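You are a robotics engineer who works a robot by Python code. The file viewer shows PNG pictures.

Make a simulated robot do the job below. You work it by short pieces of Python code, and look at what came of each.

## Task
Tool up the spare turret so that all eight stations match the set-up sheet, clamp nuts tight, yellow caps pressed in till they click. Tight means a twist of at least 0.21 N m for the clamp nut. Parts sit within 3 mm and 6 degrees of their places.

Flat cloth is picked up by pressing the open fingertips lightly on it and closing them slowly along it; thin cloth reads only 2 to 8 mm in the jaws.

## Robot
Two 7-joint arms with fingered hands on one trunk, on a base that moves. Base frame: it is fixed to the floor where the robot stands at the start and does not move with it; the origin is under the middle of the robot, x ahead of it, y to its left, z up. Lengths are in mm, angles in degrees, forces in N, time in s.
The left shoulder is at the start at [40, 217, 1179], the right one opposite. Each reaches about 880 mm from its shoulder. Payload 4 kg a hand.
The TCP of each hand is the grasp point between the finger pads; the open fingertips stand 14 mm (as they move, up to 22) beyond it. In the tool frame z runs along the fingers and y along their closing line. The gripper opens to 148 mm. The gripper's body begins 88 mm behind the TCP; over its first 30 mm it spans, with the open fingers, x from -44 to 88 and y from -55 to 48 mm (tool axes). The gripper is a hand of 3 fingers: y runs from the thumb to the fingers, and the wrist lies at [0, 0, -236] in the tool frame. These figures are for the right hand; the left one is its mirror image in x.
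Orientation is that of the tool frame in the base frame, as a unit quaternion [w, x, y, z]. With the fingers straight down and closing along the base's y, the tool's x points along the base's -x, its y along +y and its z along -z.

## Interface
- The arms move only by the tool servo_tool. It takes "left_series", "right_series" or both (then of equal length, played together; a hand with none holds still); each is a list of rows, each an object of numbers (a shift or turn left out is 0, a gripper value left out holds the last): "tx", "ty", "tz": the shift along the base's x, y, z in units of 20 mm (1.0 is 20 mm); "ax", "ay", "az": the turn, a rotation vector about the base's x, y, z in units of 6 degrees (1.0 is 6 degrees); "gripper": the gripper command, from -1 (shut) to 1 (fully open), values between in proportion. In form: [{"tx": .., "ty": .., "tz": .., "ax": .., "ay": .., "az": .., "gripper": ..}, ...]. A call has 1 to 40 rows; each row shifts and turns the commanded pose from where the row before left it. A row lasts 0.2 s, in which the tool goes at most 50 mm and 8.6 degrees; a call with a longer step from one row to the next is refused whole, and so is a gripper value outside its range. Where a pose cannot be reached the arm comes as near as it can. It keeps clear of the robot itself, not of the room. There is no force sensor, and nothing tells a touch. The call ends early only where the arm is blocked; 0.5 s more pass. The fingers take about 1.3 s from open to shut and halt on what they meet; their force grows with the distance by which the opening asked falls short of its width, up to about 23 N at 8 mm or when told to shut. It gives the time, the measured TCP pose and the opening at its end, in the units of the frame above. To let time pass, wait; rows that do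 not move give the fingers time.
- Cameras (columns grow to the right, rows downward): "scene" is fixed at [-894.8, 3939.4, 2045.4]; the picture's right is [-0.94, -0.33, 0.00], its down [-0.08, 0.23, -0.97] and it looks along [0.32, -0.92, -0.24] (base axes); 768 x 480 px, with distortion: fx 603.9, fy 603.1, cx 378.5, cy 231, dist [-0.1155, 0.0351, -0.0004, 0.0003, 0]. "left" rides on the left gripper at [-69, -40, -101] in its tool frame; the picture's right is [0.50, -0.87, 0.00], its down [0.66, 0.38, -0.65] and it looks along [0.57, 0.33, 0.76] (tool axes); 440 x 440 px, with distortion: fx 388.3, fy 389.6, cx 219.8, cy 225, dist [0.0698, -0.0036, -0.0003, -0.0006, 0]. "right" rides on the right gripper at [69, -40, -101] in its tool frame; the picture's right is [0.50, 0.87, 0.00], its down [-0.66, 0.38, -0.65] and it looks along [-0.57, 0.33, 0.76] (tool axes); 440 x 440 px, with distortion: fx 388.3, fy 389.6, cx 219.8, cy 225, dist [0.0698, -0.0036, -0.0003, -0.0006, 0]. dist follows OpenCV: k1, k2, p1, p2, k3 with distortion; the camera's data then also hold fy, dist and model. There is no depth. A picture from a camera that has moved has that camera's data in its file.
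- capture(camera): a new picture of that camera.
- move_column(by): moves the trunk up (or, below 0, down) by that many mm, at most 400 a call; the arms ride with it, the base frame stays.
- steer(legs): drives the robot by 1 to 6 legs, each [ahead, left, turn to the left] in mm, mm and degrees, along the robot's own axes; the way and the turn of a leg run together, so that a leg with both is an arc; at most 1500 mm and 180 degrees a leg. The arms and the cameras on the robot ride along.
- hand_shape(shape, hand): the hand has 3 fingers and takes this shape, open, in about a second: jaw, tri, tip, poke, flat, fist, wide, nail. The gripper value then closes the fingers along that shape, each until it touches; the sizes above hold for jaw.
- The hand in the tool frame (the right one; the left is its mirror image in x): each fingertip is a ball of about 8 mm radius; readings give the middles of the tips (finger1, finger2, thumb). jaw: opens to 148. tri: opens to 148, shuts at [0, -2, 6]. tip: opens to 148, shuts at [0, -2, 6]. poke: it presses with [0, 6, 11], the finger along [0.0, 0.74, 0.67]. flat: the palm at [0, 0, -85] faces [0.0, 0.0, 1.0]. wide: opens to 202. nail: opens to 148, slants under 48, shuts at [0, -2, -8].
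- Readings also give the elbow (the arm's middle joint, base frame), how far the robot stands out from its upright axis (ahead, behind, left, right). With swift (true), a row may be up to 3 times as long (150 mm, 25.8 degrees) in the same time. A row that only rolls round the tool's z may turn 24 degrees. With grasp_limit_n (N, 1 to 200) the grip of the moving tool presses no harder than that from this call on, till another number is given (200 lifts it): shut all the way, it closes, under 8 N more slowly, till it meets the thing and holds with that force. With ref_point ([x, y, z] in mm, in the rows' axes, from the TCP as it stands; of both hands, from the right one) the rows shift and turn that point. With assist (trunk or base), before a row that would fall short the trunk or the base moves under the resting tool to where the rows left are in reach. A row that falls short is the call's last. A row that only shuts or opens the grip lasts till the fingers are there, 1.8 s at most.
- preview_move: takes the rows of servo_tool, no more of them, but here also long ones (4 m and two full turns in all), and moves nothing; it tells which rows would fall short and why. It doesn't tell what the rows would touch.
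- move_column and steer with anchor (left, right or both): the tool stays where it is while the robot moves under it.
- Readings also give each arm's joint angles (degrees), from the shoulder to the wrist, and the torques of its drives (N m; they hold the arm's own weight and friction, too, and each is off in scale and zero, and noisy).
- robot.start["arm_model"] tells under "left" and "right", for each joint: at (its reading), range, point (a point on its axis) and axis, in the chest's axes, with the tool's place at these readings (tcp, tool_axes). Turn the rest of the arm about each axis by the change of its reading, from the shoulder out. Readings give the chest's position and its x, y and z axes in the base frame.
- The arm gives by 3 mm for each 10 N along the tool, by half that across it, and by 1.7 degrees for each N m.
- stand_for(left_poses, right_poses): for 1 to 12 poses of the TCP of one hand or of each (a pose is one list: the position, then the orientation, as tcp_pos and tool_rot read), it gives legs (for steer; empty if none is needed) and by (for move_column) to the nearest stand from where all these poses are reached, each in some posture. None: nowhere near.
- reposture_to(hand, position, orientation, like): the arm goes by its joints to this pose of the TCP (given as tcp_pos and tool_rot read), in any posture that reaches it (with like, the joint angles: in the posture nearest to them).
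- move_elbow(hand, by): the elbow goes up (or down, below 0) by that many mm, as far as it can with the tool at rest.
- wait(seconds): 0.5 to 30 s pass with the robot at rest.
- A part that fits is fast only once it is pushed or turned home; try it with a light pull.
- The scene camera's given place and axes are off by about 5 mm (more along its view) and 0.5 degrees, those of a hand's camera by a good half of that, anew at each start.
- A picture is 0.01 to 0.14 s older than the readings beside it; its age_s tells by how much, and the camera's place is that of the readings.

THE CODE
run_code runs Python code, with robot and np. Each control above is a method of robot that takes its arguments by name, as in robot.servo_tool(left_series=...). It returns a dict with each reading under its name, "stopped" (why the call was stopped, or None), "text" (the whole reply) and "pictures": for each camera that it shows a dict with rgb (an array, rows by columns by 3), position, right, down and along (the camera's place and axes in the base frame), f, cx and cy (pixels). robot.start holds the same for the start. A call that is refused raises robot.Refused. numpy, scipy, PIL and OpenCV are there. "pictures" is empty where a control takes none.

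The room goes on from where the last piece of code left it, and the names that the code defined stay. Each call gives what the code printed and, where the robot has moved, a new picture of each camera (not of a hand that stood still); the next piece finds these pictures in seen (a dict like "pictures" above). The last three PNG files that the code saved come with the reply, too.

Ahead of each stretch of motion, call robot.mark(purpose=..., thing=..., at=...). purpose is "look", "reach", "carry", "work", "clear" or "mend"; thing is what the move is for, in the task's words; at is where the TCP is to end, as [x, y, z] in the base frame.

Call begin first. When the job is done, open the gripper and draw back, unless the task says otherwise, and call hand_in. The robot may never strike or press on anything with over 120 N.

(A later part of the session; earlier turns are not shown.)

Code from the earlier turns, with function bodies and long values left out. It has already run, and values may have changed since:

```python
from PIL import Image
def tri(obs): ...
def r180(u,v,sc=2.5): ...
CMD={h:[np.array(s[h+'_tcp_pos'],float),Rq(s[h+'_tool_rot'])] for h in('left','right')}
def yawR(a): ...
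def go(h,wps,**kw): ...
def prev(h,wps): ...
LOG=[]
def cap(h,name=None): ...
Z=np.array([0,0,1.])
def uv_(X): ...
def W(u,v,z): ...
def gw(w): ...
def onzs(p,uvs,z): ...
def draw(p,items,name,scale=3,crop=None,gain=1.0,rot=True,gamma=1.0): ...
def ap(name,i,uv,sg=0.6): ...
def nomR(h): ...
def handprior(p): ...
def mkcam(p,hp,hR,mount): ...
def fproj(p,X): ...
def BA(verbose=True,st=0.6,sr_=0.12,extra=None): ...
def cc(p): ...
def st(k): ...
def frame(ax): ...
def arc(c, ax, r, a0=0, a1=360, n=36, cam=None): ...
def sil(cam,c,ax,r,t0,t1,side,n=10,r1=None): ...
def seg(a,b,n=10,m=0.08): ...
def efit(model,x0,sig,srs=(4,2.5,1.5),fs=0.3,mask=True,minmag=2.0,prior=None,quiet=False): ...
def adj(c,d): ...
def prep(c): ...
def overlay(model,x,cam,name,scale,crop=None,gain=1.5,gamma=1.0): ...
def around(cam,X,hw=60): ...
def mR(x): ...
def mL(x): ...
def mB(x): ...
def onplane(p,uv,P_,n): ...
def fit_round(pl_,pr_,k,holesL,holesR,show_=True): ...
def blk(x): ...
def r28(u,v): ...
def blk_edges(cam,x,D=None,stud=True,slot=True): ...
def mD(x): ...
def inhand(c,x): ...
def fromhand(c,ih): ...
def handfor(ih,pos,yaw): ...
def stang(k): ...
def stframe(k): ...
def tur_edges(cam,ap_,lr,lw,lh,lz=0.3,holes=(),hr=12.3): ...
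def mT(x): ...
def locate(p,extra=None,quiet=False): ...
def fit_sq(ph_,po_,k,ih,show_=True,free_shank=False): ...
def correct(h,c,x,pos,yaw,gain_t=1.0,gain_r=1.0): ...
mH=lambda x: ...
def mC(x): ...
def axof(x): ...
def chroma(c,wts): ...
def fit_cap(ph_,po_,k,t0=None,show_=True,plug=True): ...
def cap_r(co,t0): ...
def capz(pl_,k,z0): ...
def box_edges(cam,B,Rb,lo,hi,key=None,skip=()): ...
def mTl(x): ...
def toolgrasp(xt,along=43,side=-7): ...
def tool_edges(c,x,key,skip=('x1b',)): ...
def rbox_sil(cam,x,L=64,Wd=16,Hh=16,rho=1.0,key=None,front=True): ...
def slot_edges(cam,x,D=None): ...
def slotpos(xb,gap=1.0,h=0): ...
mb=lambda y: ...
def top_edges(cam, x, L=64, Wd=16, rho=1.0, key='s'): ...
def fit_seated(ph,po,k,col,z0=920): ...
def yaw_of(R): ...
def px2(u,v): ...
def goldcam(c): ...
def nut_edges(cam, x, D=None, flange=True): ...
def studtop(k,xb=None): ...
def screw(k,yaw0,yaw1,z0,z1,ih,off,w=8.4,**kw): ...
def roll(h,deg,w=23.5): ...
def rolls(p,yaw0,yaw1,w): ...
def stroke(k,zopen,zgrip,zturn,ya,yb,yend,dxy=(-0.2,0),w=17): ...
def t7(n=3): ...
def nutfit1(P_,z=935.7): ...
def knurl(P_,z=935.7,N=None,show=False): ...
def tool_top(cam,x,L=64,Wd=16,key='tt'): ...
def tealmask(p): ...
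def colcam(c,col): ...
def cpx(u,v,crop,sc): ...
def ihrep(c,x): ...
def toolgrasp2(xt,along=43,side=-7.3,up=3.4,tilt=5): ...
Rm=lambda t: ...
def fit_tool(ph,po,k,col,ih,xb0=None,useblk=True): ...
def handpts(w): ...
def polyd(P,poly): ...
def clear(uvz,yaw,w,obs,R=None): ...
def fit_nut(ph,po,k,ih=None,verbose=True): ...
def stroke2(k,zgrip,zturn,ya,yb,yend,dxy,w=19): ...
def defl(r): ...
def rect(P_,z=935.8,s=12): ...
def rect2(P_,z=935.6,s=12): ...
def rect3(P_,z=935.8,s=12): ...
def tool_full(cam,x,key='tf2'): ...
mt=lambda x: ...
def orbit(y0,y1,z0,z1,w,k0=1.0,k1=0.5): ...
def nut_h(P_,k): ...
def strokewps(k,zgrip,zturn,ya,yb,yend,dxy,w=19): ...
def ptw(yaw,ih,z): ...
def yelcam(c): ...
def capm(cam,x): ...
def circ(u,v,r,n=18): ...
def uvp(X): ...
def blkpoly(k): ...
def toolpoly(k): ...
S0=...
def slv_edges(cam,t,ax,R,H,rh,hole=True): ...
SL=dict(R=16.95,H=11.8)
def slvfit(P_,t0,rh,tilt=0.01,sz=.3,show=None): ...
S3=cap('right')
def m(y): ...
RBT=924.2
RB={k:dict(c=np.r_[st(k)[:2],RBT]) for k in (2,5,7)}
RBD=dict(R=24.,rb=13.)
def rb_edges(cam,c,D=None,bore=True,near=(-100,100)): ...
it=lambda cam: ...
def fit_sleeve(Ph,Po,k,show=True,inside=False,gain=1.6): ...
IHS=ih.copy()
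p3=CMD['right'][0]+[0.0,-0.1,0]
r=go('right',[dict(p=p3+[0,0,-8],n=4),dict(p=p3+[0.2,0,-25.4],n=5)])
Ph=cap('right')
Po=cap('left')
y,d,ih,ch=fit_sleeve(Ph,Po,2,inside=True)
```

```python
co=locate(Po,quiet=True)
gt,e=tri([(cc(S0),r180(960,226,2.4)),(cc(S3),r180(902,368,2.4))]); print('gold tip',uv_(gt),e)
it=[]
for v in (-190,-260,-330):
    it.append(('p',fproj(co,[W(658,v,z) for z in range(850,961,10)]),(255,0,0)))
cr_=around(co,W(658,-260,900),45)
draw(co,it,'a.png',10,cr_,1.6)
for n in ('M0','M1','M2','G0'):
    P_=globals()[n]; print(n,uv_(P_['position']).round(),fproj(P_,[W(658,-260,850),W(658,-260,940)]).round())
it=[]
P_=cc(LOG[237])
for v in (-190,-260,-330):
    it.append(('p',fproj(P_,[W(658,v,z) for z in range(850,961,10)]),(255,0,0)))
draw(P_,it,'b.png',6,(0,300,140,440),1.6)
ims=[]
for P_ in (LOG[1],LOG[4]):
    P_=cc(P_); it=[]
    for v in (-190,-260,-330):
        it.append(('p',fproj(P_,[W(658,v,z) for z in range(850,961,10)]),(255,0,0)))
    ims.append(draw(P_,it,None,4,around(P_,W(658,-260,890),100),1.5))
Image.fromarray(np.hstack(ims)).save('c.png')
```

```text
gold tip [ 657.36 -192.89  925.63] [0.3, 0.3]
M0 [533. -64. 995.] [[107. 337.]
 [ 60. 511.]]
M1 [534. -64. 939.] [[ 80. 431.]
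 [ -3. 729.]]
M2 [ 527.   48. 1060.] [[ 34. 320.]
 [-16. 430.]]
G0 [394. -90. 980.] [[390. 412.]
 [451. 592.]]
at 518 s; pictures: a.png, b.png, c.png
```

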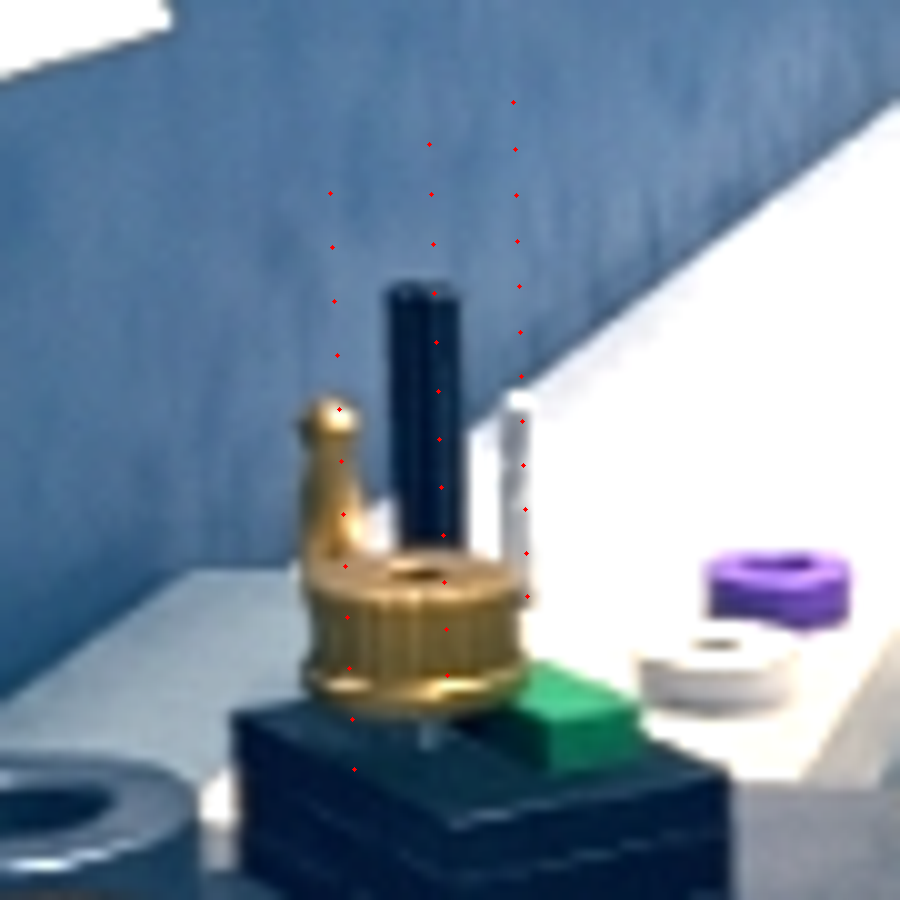

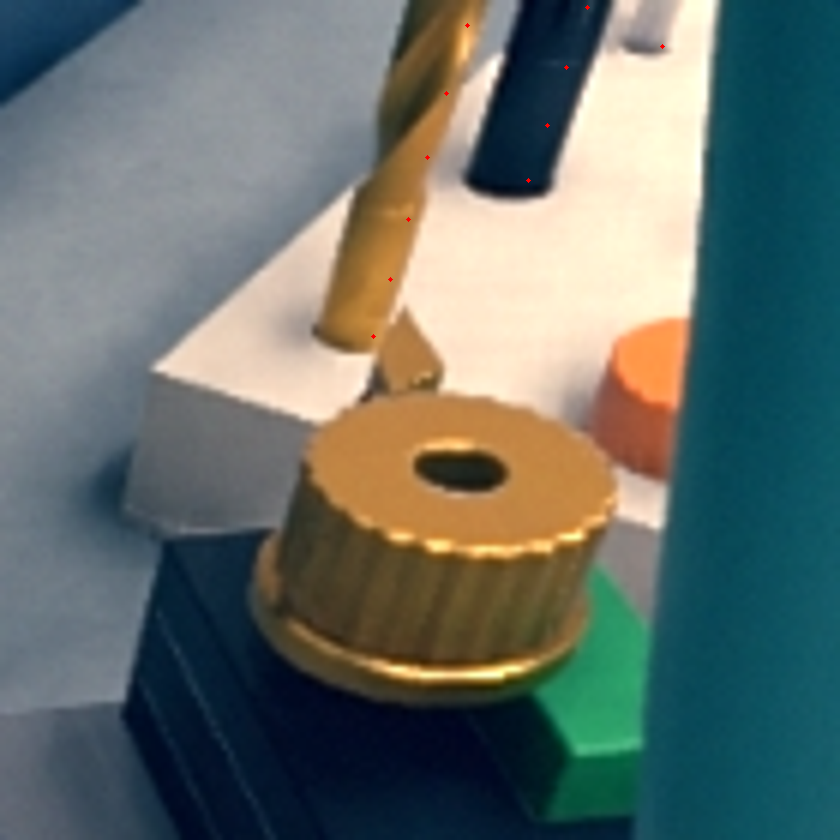

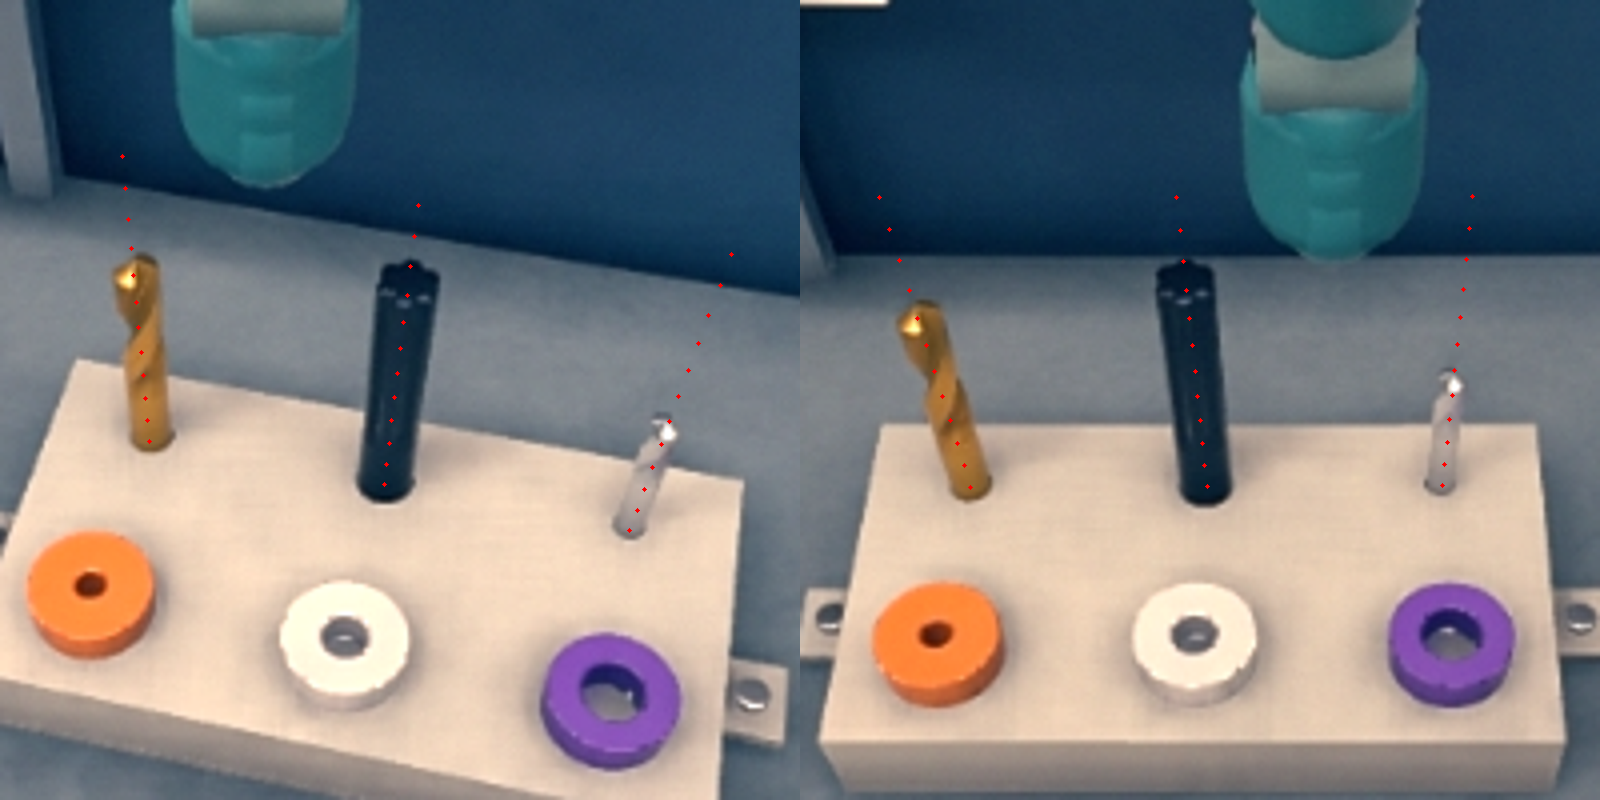

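```python
p0=CMD['right'][0]
robot.mark(purpose='clear',thing='orange sleeve',at=(p0+[0,0,30]).round(0).tolist())
r=go('right',[dict(p=p0+[0.3,0,1],g=gw(44),n=1),dict(n=1),dict(p=p0+[0.3,0,8],n=1)])
F2=cap('right'); F2o=cap('left')
IHk=IHS.copy(); IHS=IHS+[0,0,8.5]; y,d,ih,ch=fit_sleeve(F2,F2o,2,inside=True); IHS=IHk
SLV={2:y[3:6].copy()}; RB[2]['c']=y[:3].copy()
if abs(y[5]-y[2]-12)<1.0:
    sw=np.array([524.9,-391.1,860.2]); hov=np.r_[sw[:2]+[0.5,1.0],884]
    wps=[dict(p=p0+[0,0,26],v=18),dict(p=W(455,-40,972),v=35),dict(p=W(570,-220,935),R=yawR(17)),dict(p=hov+[-3,3,18],v=30),dict(p=hov,v=12)]
    rr=prev('right',wps)
    if 'every row is in reach' in rr['text']:
        robot.mark(purpose='reach',thing='white sleeve',at=np.r_[sw[:2],865].round(0).tolist())
        r=go('right',wps)
        W0=cap('right'); y1,ih,ch=slvfit(W0,sw,6,show='c.png')
```

```text
right t 519.2 pos [ 418.3 -103.5  947.4] err [-1.87 -0.85 -0.01] roterr [0.24 0.1  0.09] w 44.1 stop None
   J [93.8, 27.3, -93.4, 123.9, -121.3, 104.7, 148.3] T [17.77, -1.0, 5.74, -1.0, 0.23, -0.04, -0.07]
cap 287 right cam-in-read [  69.65  -38.43 -100.99] cam-in-cmd [  71.09  -40.03 -100.99]
cap 288 left cam-in-read [ -70.25  -39.78 -103.55] cam-in-cmd [ -70.92  -40.35 -103.22]
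  fit n/med [(11, -0.04, 0.06), (5, -0.24, 0.24), (4, 0.18, 0.18), (16, 0.03, 0.09), (8, -0.81, 0.81), (8, 0.37, 0.37), (8, 0.06, 0.24), (27, -0.06, 0.16), (16, -0.04, 0.12), (16, 0.01, 0.1), (7, -0.43, 0.51), (2, 0.65, 0.65)]
block-st [ 0.36 -0.22 35.66] tilt [ 0.1  -0.28] sd [0.05 0.05 0.14 0.11 0.05 0.19 0.27 0.35]
bottom-block [ -0.33  -0.24 -22.26] top-block [-0.27 -0.4  12.17] inhand [-0.42  0.82 10.66] hand-cmd [-2.45 -0.61 -0.57]
14 every row is in reach
right fingertips at the last pose, as now bent (base frame): [[497.0, -384.0, 879.0], [546.0, -369.0, 879.0], [533.0, -418.0, 880.0]]
right t 523.0 pos [ 525.4 -390.9  883.6] err [ 0.  -0.8 -0.4] roterr [ 0.08  0.24 -0.32] w 44.5 stop None
   J [93.0, 47.3, -106.3, 83.6, -113.3, 90.9, 68.7] T [19.17, -0.65, 5.75, -0.78, 0.03, -0.01, 0.02]
cap 289 right cam-in-read [ 70.21 -38.42 -99.94] cam-in-cmd [ 70.29 -39.06 -99.7 ]
sleeve [ 524.93 -390.67  860.19   -0.     -0.  ] [0.08 0.08 0.17 0.01 0.01] top-hand [  0.24  -0.27 -22.89] inhand [-0.22 -0.36 22.89] hand-cmd [-0.71 -0.3  -0.92] [30, 6, 15]
at 523 s; pictures: scene, right, a.png, b.png, c.png
```

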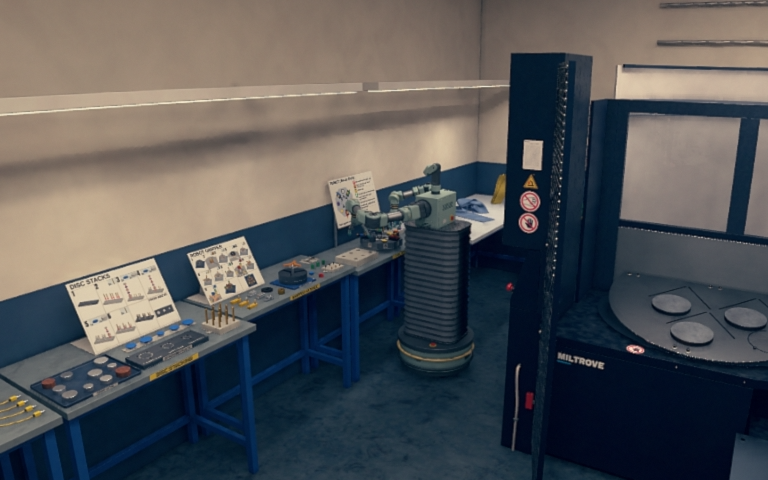

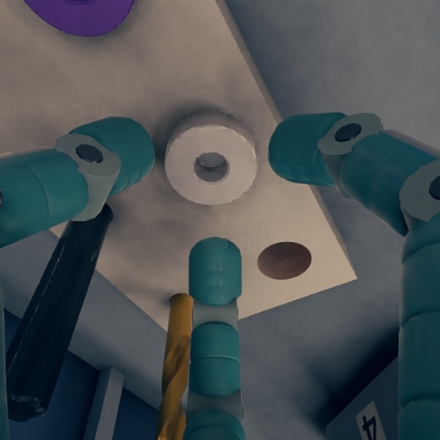

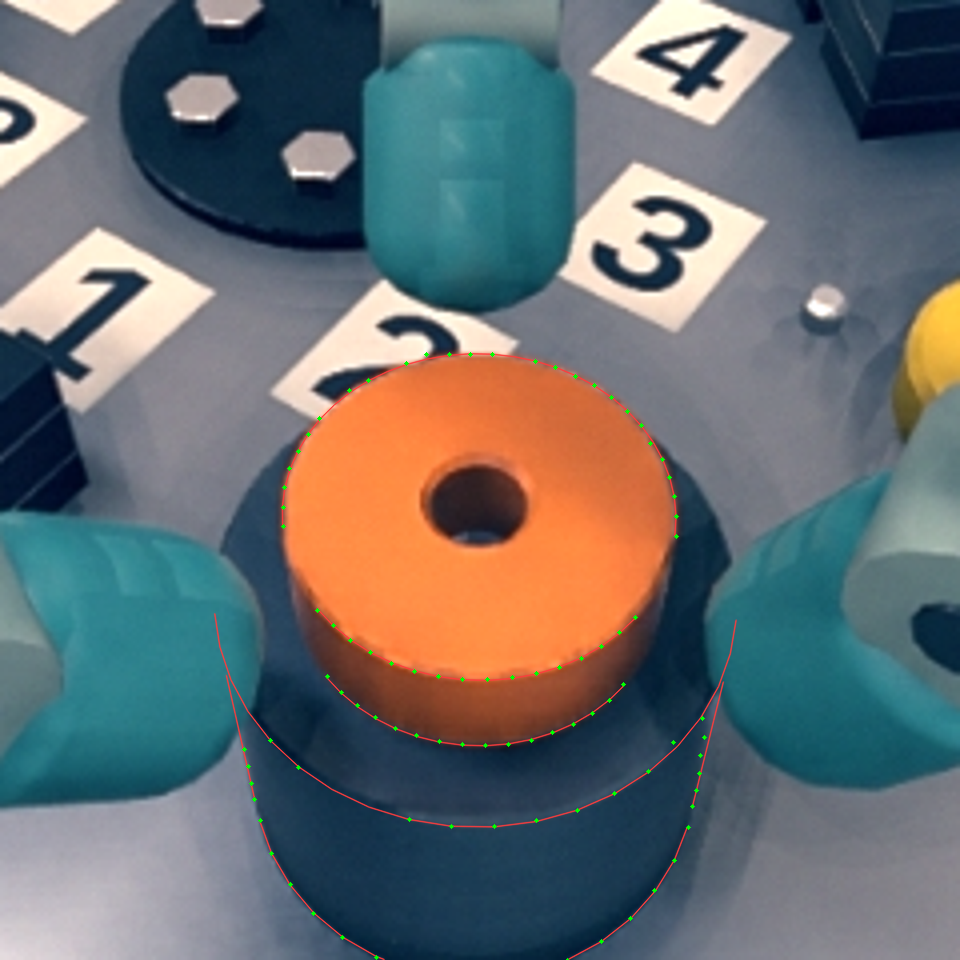

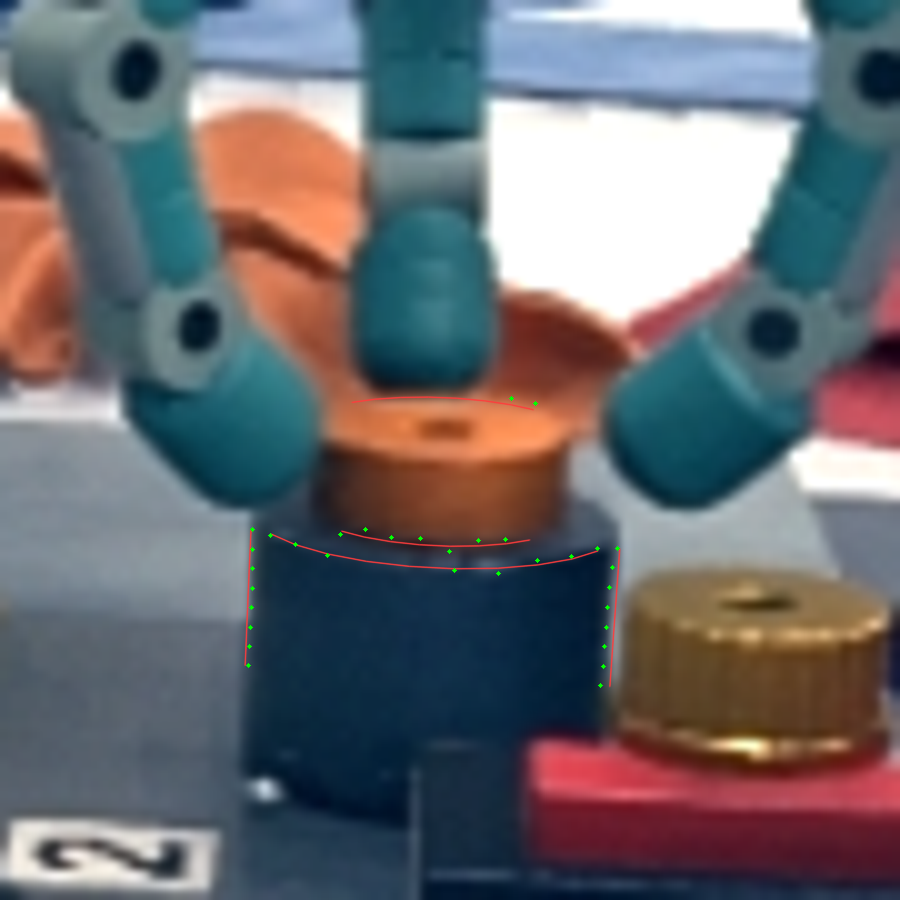

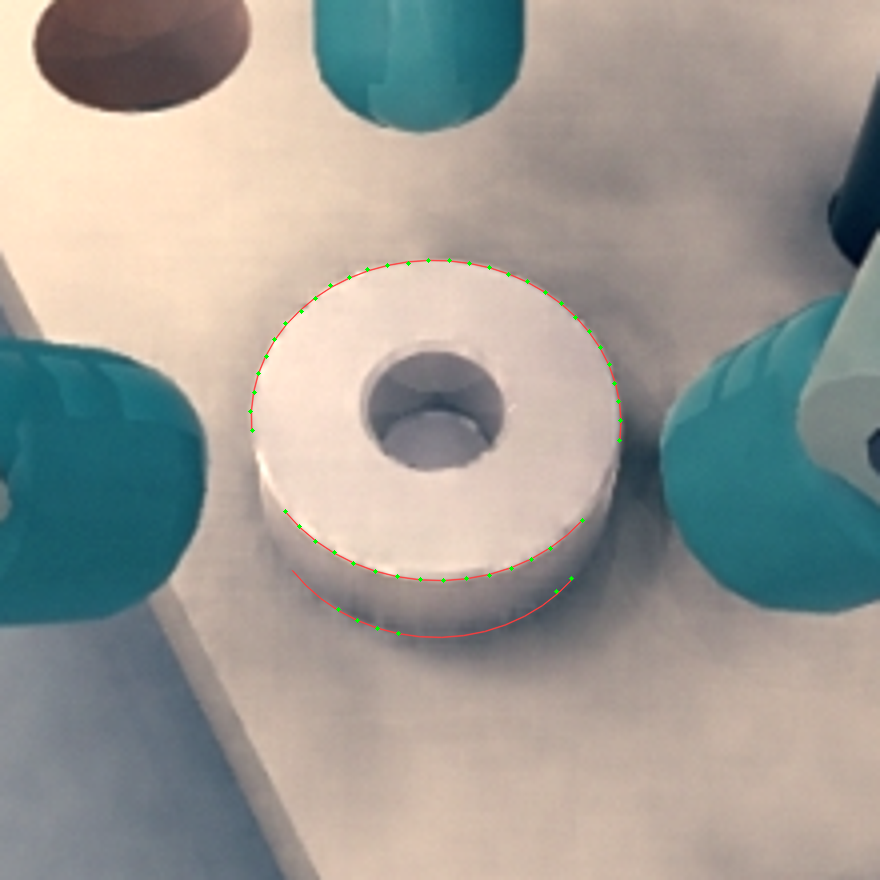

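```python
pg=CMD['right'][0]+[0.7,-0.1,-18.7]
r=go('right',[dict(p=pg+[0,0,6],v=8),dict(p=pg,v=4),dict(n=1)])
W1=cap('right'); y1,ih,ch=slvfit(W1,y1[:3],6)
if np.linalg.norm(ih[:2])<1.3 and 3.2<ih[2]<5.0:
    r=go('right',[dict(g=-1,n=1)],grasp_limit_n=12); print(r['right_fingertips'])
    W2=cap('right'); y2,ih,ch=slvfit(W2,y1[:3],6,1.0,1.5,'a.png')
    if ih[2]<4.9:
        robot.mark(purpose='carry',thing='white sleeve to station 5',at=np.r_[st(5)[:2],941].round(0).tolist())
        pl=pg+[0.3,0.3,0]
        r=go('right',[dict(p=pl+[0,0,6],n=2),dict(p=pl+[0,0,42],v=9)]); print(r['right_fingertips'])
        W3=cap('right'); c_=cc(W3); y3,ih,ch=slvfit(W3,c_['hp']+c_['hR'].apply(ih),6,1.0,1.5,'b.png')
        draw(W3,[],'c.png',2.4,None,1.3)
```

```text
right t 524.2 pos [ 526.3 -391.6  866.5] err [ 0.2 -1.4  1.2] roterr [ 0.08  0.24 -0.32] w 44.5 stop None
   J [90.9, 46.8, -106.0, 82.5, -113.5, 89.1, 69.2] T [18.27, -0.98, 5.84, -1.32, 0.04, -0.21, 0.0]
cap 290 right cam-in-read [ 70.44 -38.15 -99.14] cam-in-cmd [  70.5   -39.41 -100.5 ]
sleeve [ 524.26 -391.25  859.91   -0.     -0.  ] [0.07 0.08 0.15 0.01 0.01] top-hand [-1.12 -0.27 -5.65] inhand [1.14 0.05 5.65] hand-cmd [-0.72 -0.78  0.26] [30, 13, 14]
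at 524 s; pictures: scene, right
```

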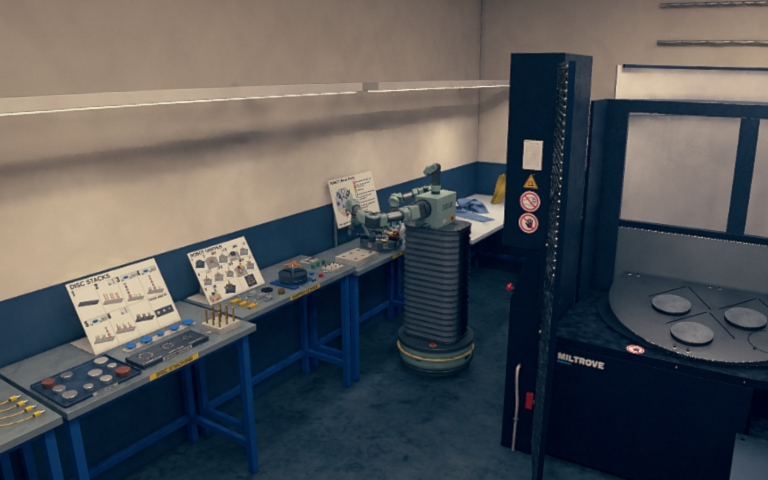

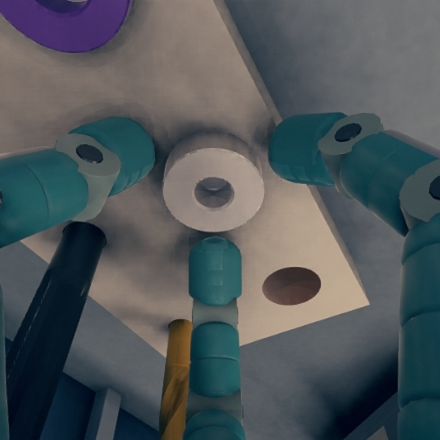

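```python
pg=CMD['right'][0]+[-0.7,-0.1,-1.5]
r=go('right',[dict(p=pg,n=1),dict(n=1),dict(g=-1,n=1)],grasp_limit_n=12); print(r['right_fingertips'])
W2=cap('right'); y2,ih,ch=slvfit(W2,y1[:3],6,1.0,1.5,'a.png')
if ih[2]<4.9:
    robot.mark(purpose='carry',thing='white sleeve to station 5',at=np.r_[st(5)[:2],941].round(0).tolist())
    pl=pg+[0.3,0.3,0]
    r=go('right',[dict(p=pl+[0,0,6],n=2),dict(p=pl+[0,0,42],v=9)]); print(r['right_fingertips'])
    W3=cap('right'); c_=cc(W3); y3,ih,ch=slvfit(W3,c_['hp']+c_['hR'].apply(ih),6,1.0,1.5,'b.png')
    draw(W3,[],'c.png',2.4,None,1.3)
```

```text
right t 525.8 pos [ 525.6 -391.4  865. ] err [ 0.2 -1.1  1.2] roterr [ 0.08  0.24 -0.32] w 32.1 stop None
   J [90.7, 47.0, -106.0, 82.9, -113.6, 88.8, 69.4] T [18.87, -0.49, 6.12, -0.89, 0.01, -0.16, -0.02]
[[17.3, 10.8, 4.9], [-20.1, 12.0, 6.0], [-0.2, -22.4, 5.0]]
cap 291 right cam-in-read [ 70.19 -38.01 -99.74] cam-in-cmd [  70.17  -38.99 -101.1 ]
sleeve [ 525.52 -390.68  860.15   -0.01    0.09] [0.12 0.13 0.25 0.4  0.39] top-hand [ 0.8   0.02 -4.17] inhand [-0.79 -0.22  4.16] hand-cmd [-0.68 -0.4   0.52] [22, 8, 11]
right t 527.5 pos [ 526.  -390.5  906.6] err [ 0.3 -0.5  0.8] roterr [ 0.08  0.24 -0.32] w 31.3 stop None
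   J [95.6, 47.4, -106.1, 84.2, -113.1, 93.7, 67.7] T [19.84, -1.55, 6.23, -1.26, 0.13, -0.01, -0.06]
[[17.3, 10.8, 4.9], [-19.8, 11.2, 6.2], [-0.2, -22.4, 5.0]]
cap 292 right cam-in-read [  70.13  -38.86 -100.44] cam-in-cmd [  69.84  -39.3  -101.4 ]
sleeve [ 526.96 -390.43  901.65    0.23   -0.2 ] [0.16 0.12 0.29 0.38 0.48] top-hand [ 1.71 -0.3  -4.65] inhand [-1.56 -0.79  4.64] hand-cmd [-0.45 -0.12  0.5 ] [15, 11, 10]
at 528 s; pictures: scene, right, a.png, b.png, c.png
```

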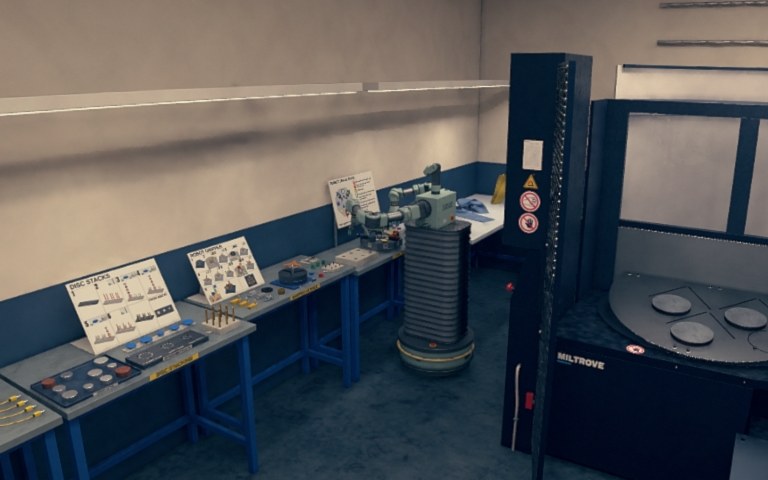

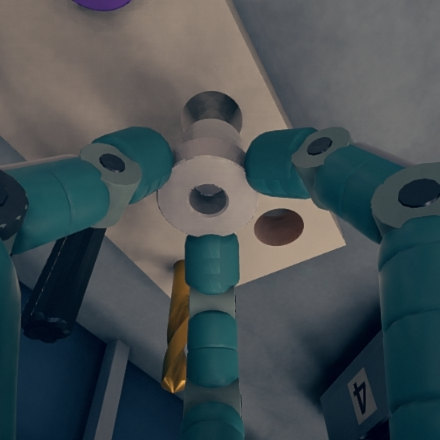

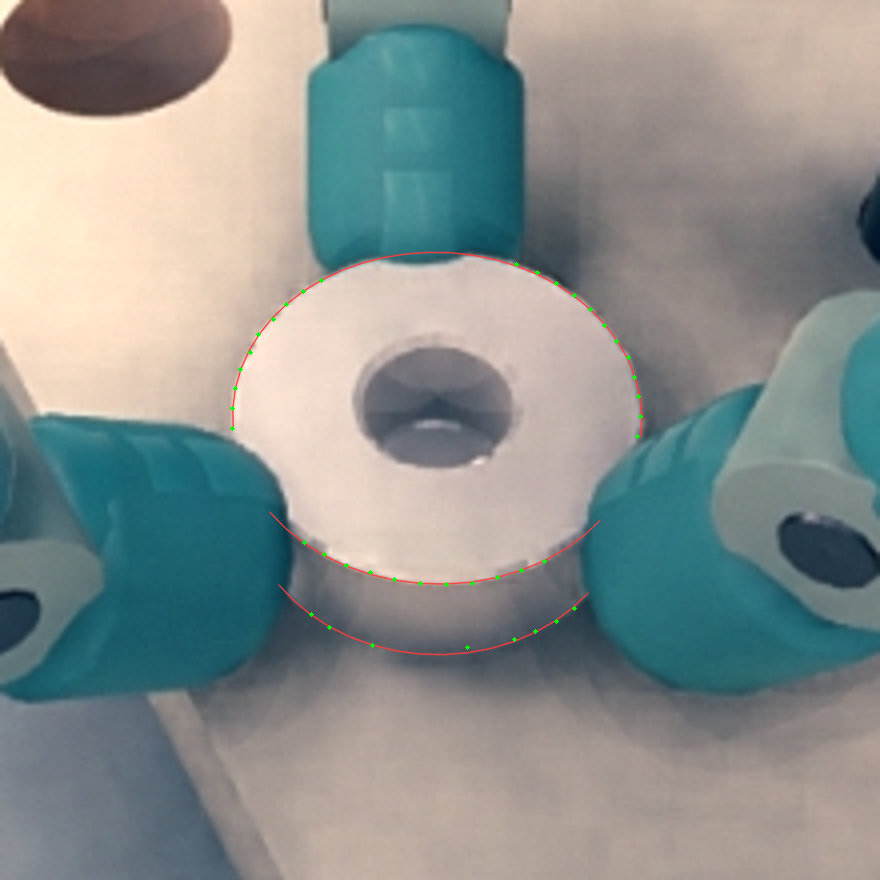

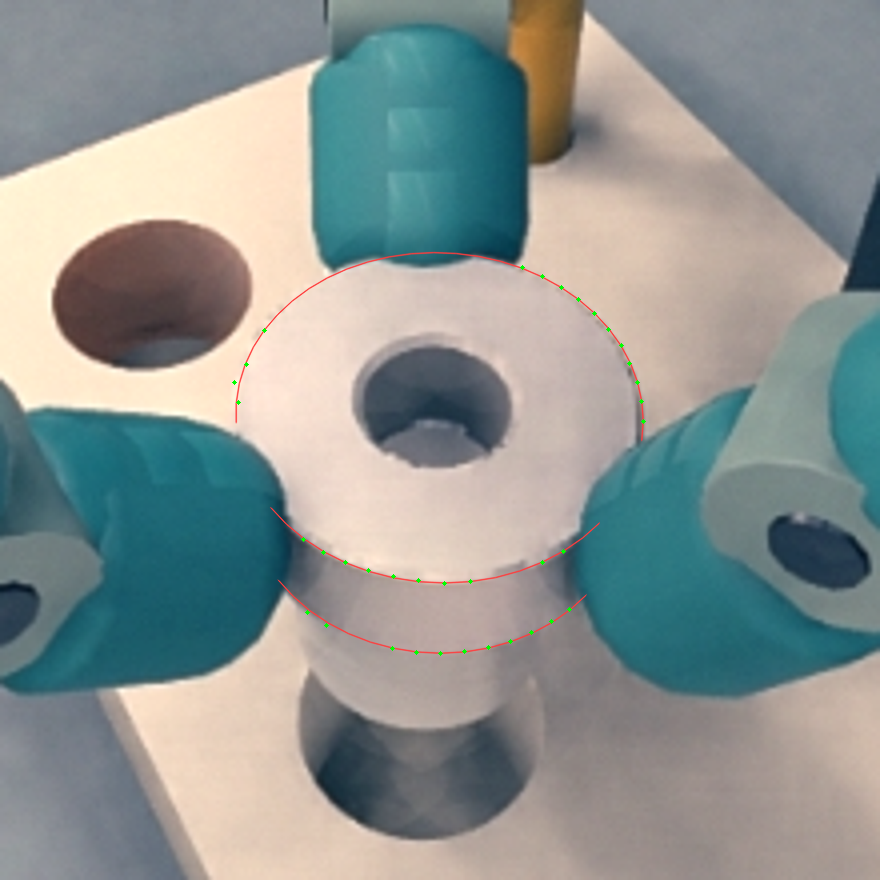

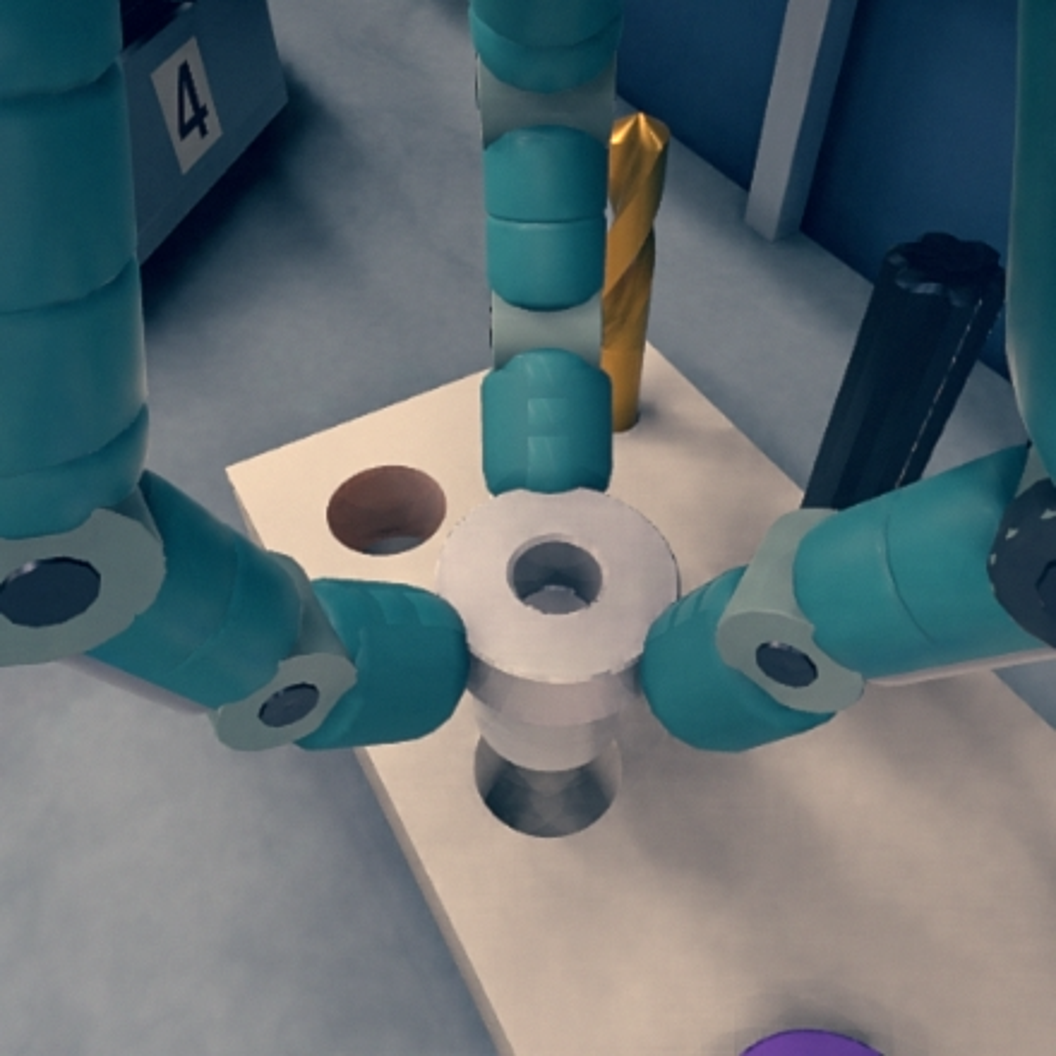

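```python
IHS=np.array([-1.2,-0.5,4.3])
R2=yawR(17); ph=np.r_[st(5)[:2]+[0.9,0.9],RBT+9+SL['L']-0.6]-R2.apply(IHS)
wps=[dict(p=W(596,-235,955),v=28),dict(p=W(596,-110,992),v=40),dict(p=W(616,50,992),v=40),dict(p=ph+[-1,-3,9],v=16),dict(p=ph,v=8)]
rr=prev('right',wps)
if 'every row is in reach' in rr['text']:
    r=go('right',wps); print(r['right_fingertips'])
    Ph=cap('right'); Po=cap('left'); y,d,ih,ch=fit_sleeve(Ph,Po,5,gain=1.3)
```

```text
15 every row is in reach
right fingertips at the last pose, as now bent (base frame): [[602.0, -64.0, 967.0], [638.0, -53.0, 966.0], [629.0, -91.0, 967.0]]
right t 531.7 pos [622.  -70.6 971.5] err [-0.22 -1.79  0.17] roterr [ 0.08  0.24 -0.32] w 32.0 stop None
   J [98.1, 6.0, -99.3, 67.4, -111.5, 103.0, 88.1] T [23.4, 0.79, 5.73, -1.56, 0.04, -0.14, 0.02]
[[18.1, 9.7, 4.8], [-20.0, 9.5, 4.6], [-0.2, -22.4, 5.0]]
cap 293 right cam-in-read [ 69.24 -37.98 -99.04] cam-in-cmd [ 69.82 -39.5  -99.37]
cap 294 left cam-in-read [ -70.29  -39.69 -103.54] cam-in-cmd [ -71.08  -40.53 -103.24]
  fit n/med [(11, 0.05, 0.13), (8, -0.06, 0.12), (8, 0.14, 0.14), (16, 0.0, 0.09), (8, -0.63, 0.63), (8, 0.49, 0.49), (9, 0.3, 0.45), (21, 0.0, 0.22), (12, 0.08, 0.2), (9, 0.03, 0.13), (6, 0.12, 0.12), (3, 0.22, 0.22), (7, -0.01, 0.21), (6, -0.09, 0.1), (18, 0.04, 0.14)]
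block-st [ 0.33 -0.55 35.68] tilt [ 0.46 -0.16] sd [0.05 0.05 0.17 0.07 0.07 0.13 0.15 0.17]
bottom-block [-0.49  0.12  8.22] top-block [-0.22  0.02 42.64] inhand [-1.01 -0.86  4.1 ] hand-cmd [-0.69 -1.02 -0.55]
at 532 s; pictures: scene, right, a.png, b.png
```

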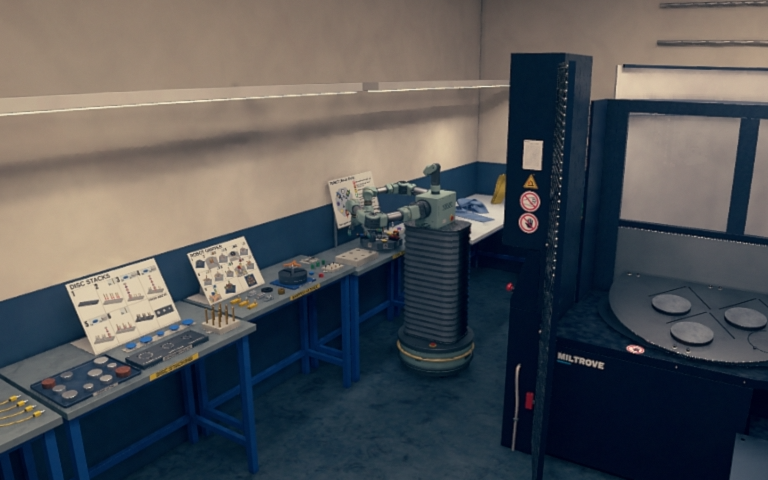

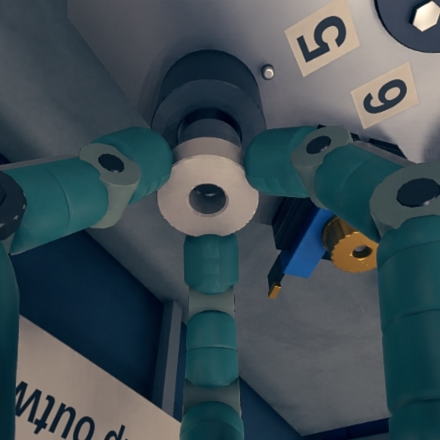

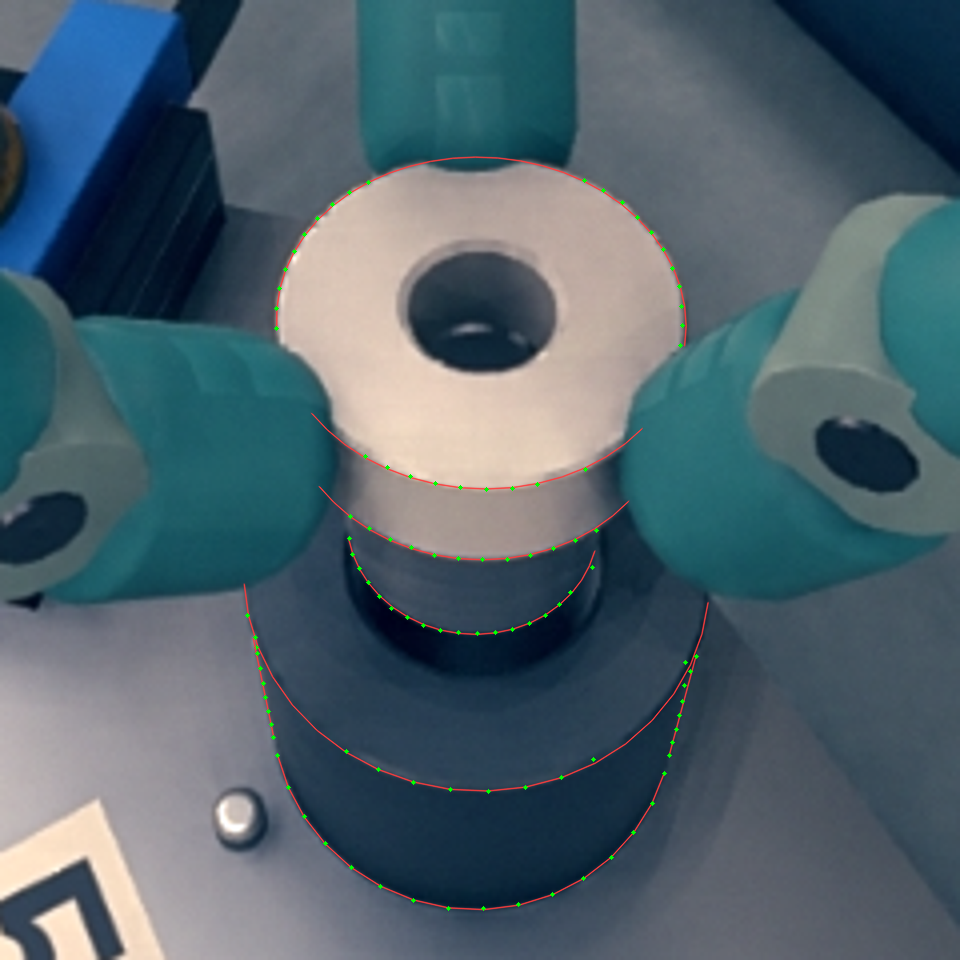

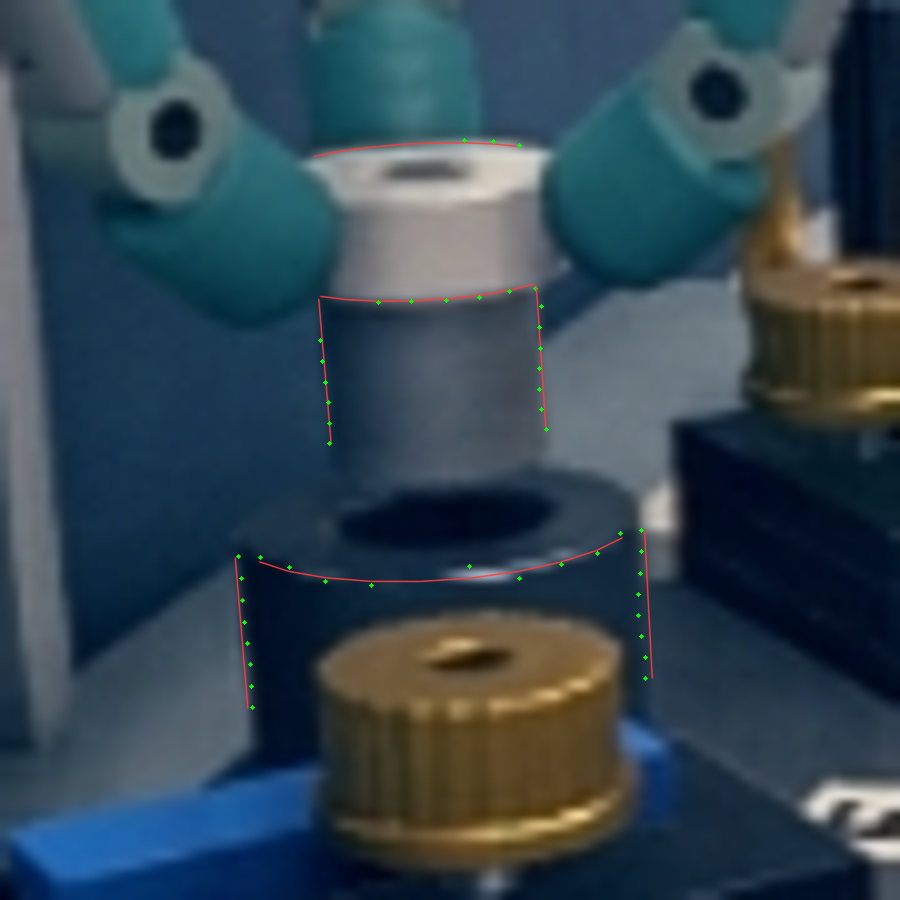

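```python
RB[5]['c']=y[:3].copy(); IHS=ih.copy()
r=go('right',[dict(p=CMD['right'][0]+[0.4,-0.1,-5.2],n=2)])
Ph=cap('right'); Po=cap('left'); y,d,ih,ch=fit_sleeve(Ph,Po,5,show=False)
if np.linalg.norm(d[:2])<0.9:
    p3=CMD['right'][0]+np.r_[-d[:2]*0.8,0]; dz=y[5]-y[2]-12.2
    r=go('right',[dict(p=p3+[0,0,-8],n=4),dict(p=p3+[0.2,0,-dz],n=5)]); print(r['right_fingertips'])
    Ph=cap('right'); Po=cap('left'); y,d,ih,ch=fit_sleeve(Ph,Po,5,inside=True,gain=1.3)
```

```text
right t 532.6 pos [622.1 -68.9 966. ] err [-0.52  0.01 -0.13] roterr [-0.02  0.11 -0.32] w 32.0 stop None
   J [97.6, 6.1, -99.3, 67.6, -111.7, 102.5, 88.5] T [22.35, 0.34, 5.77, -1.28, 0.06, -0.16, -0.02]
cap 295 right cam-in-read [  69.92  -38.58 -100.47] cam-in-cmd [  70.43  -38.06 -100.47]
cap 296 left cam-in-read [ -70.29  -39.69 -103.54] cam-in-cmd [ -71.    -40.5  -103.19]
block-st [ 0.39 -0.44 35.63] tilt [ 0.26 -0.03] sd [0.04 0.05 0.16 0.07 0.07 0.13 0.14 0.15]
bottom-block [-0.72  0.3   3.55] top-block [-0.56  0.28 37.98] inhand [-1.   -0.87  4.05] hand-cmd [-1.37 -0.54 -0.11]
right t 534.7 pos [621.4 -70.3 941.3] err [-2.   -1.15  0.95] roterr [ 0.08  0.24 -0.32] w 32.2 stop None
   J [95.1, 6.1, -99.8, 67.6, -112.7, 100.3, 89.8] T [22.51, -0.43, 5.66, -1.21, 0.0, -0.21, 0.01]
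[[18.1, 9.7, 4.8], [-20.9, 10.2, 5.8], [-0.2, -22.4, 5.0]]
cap 297 right cam-in-read [ 70.44 -38.15 -99.64] cam-in-cmd [  72.53  -38.53 -100.75]
cap 298 left cam-in-read [ -70.29  -39.69 -103.54] cam-in-cmd [ -71.    -40.5  -103.19]
  fit n/med [(9, -0.06, 0.06), (2, 0.21, 0.21), (1, -0.13, 0.13), (16, 0.04, 0.07), (7, -0.59, 0.59), (6, 0.55, 0.55), (6, 0.57, 0.66), (21, 0.01, 0.11), (12, 0.05, 0.05), (10, -0.04, 0.1), (6, 0.01, 0.11), (1, -0.02, 0.02)]
block-st [ 0.41 -0.51 35.68] tilt [0.4  0.11] sd [0.05 0.05 0.14 0.08 0.07 0.14 0.33 0.36]
bottom-block [ -0.52  -0.12 -21.56] top-block [-0.28 -0.06 12.87] inhand [-0.91 -0.83  3.98] hand-cmd [-1.74 -0.73  0.53]
at 535 s; pictures: scene, right, a.png, b.png
```

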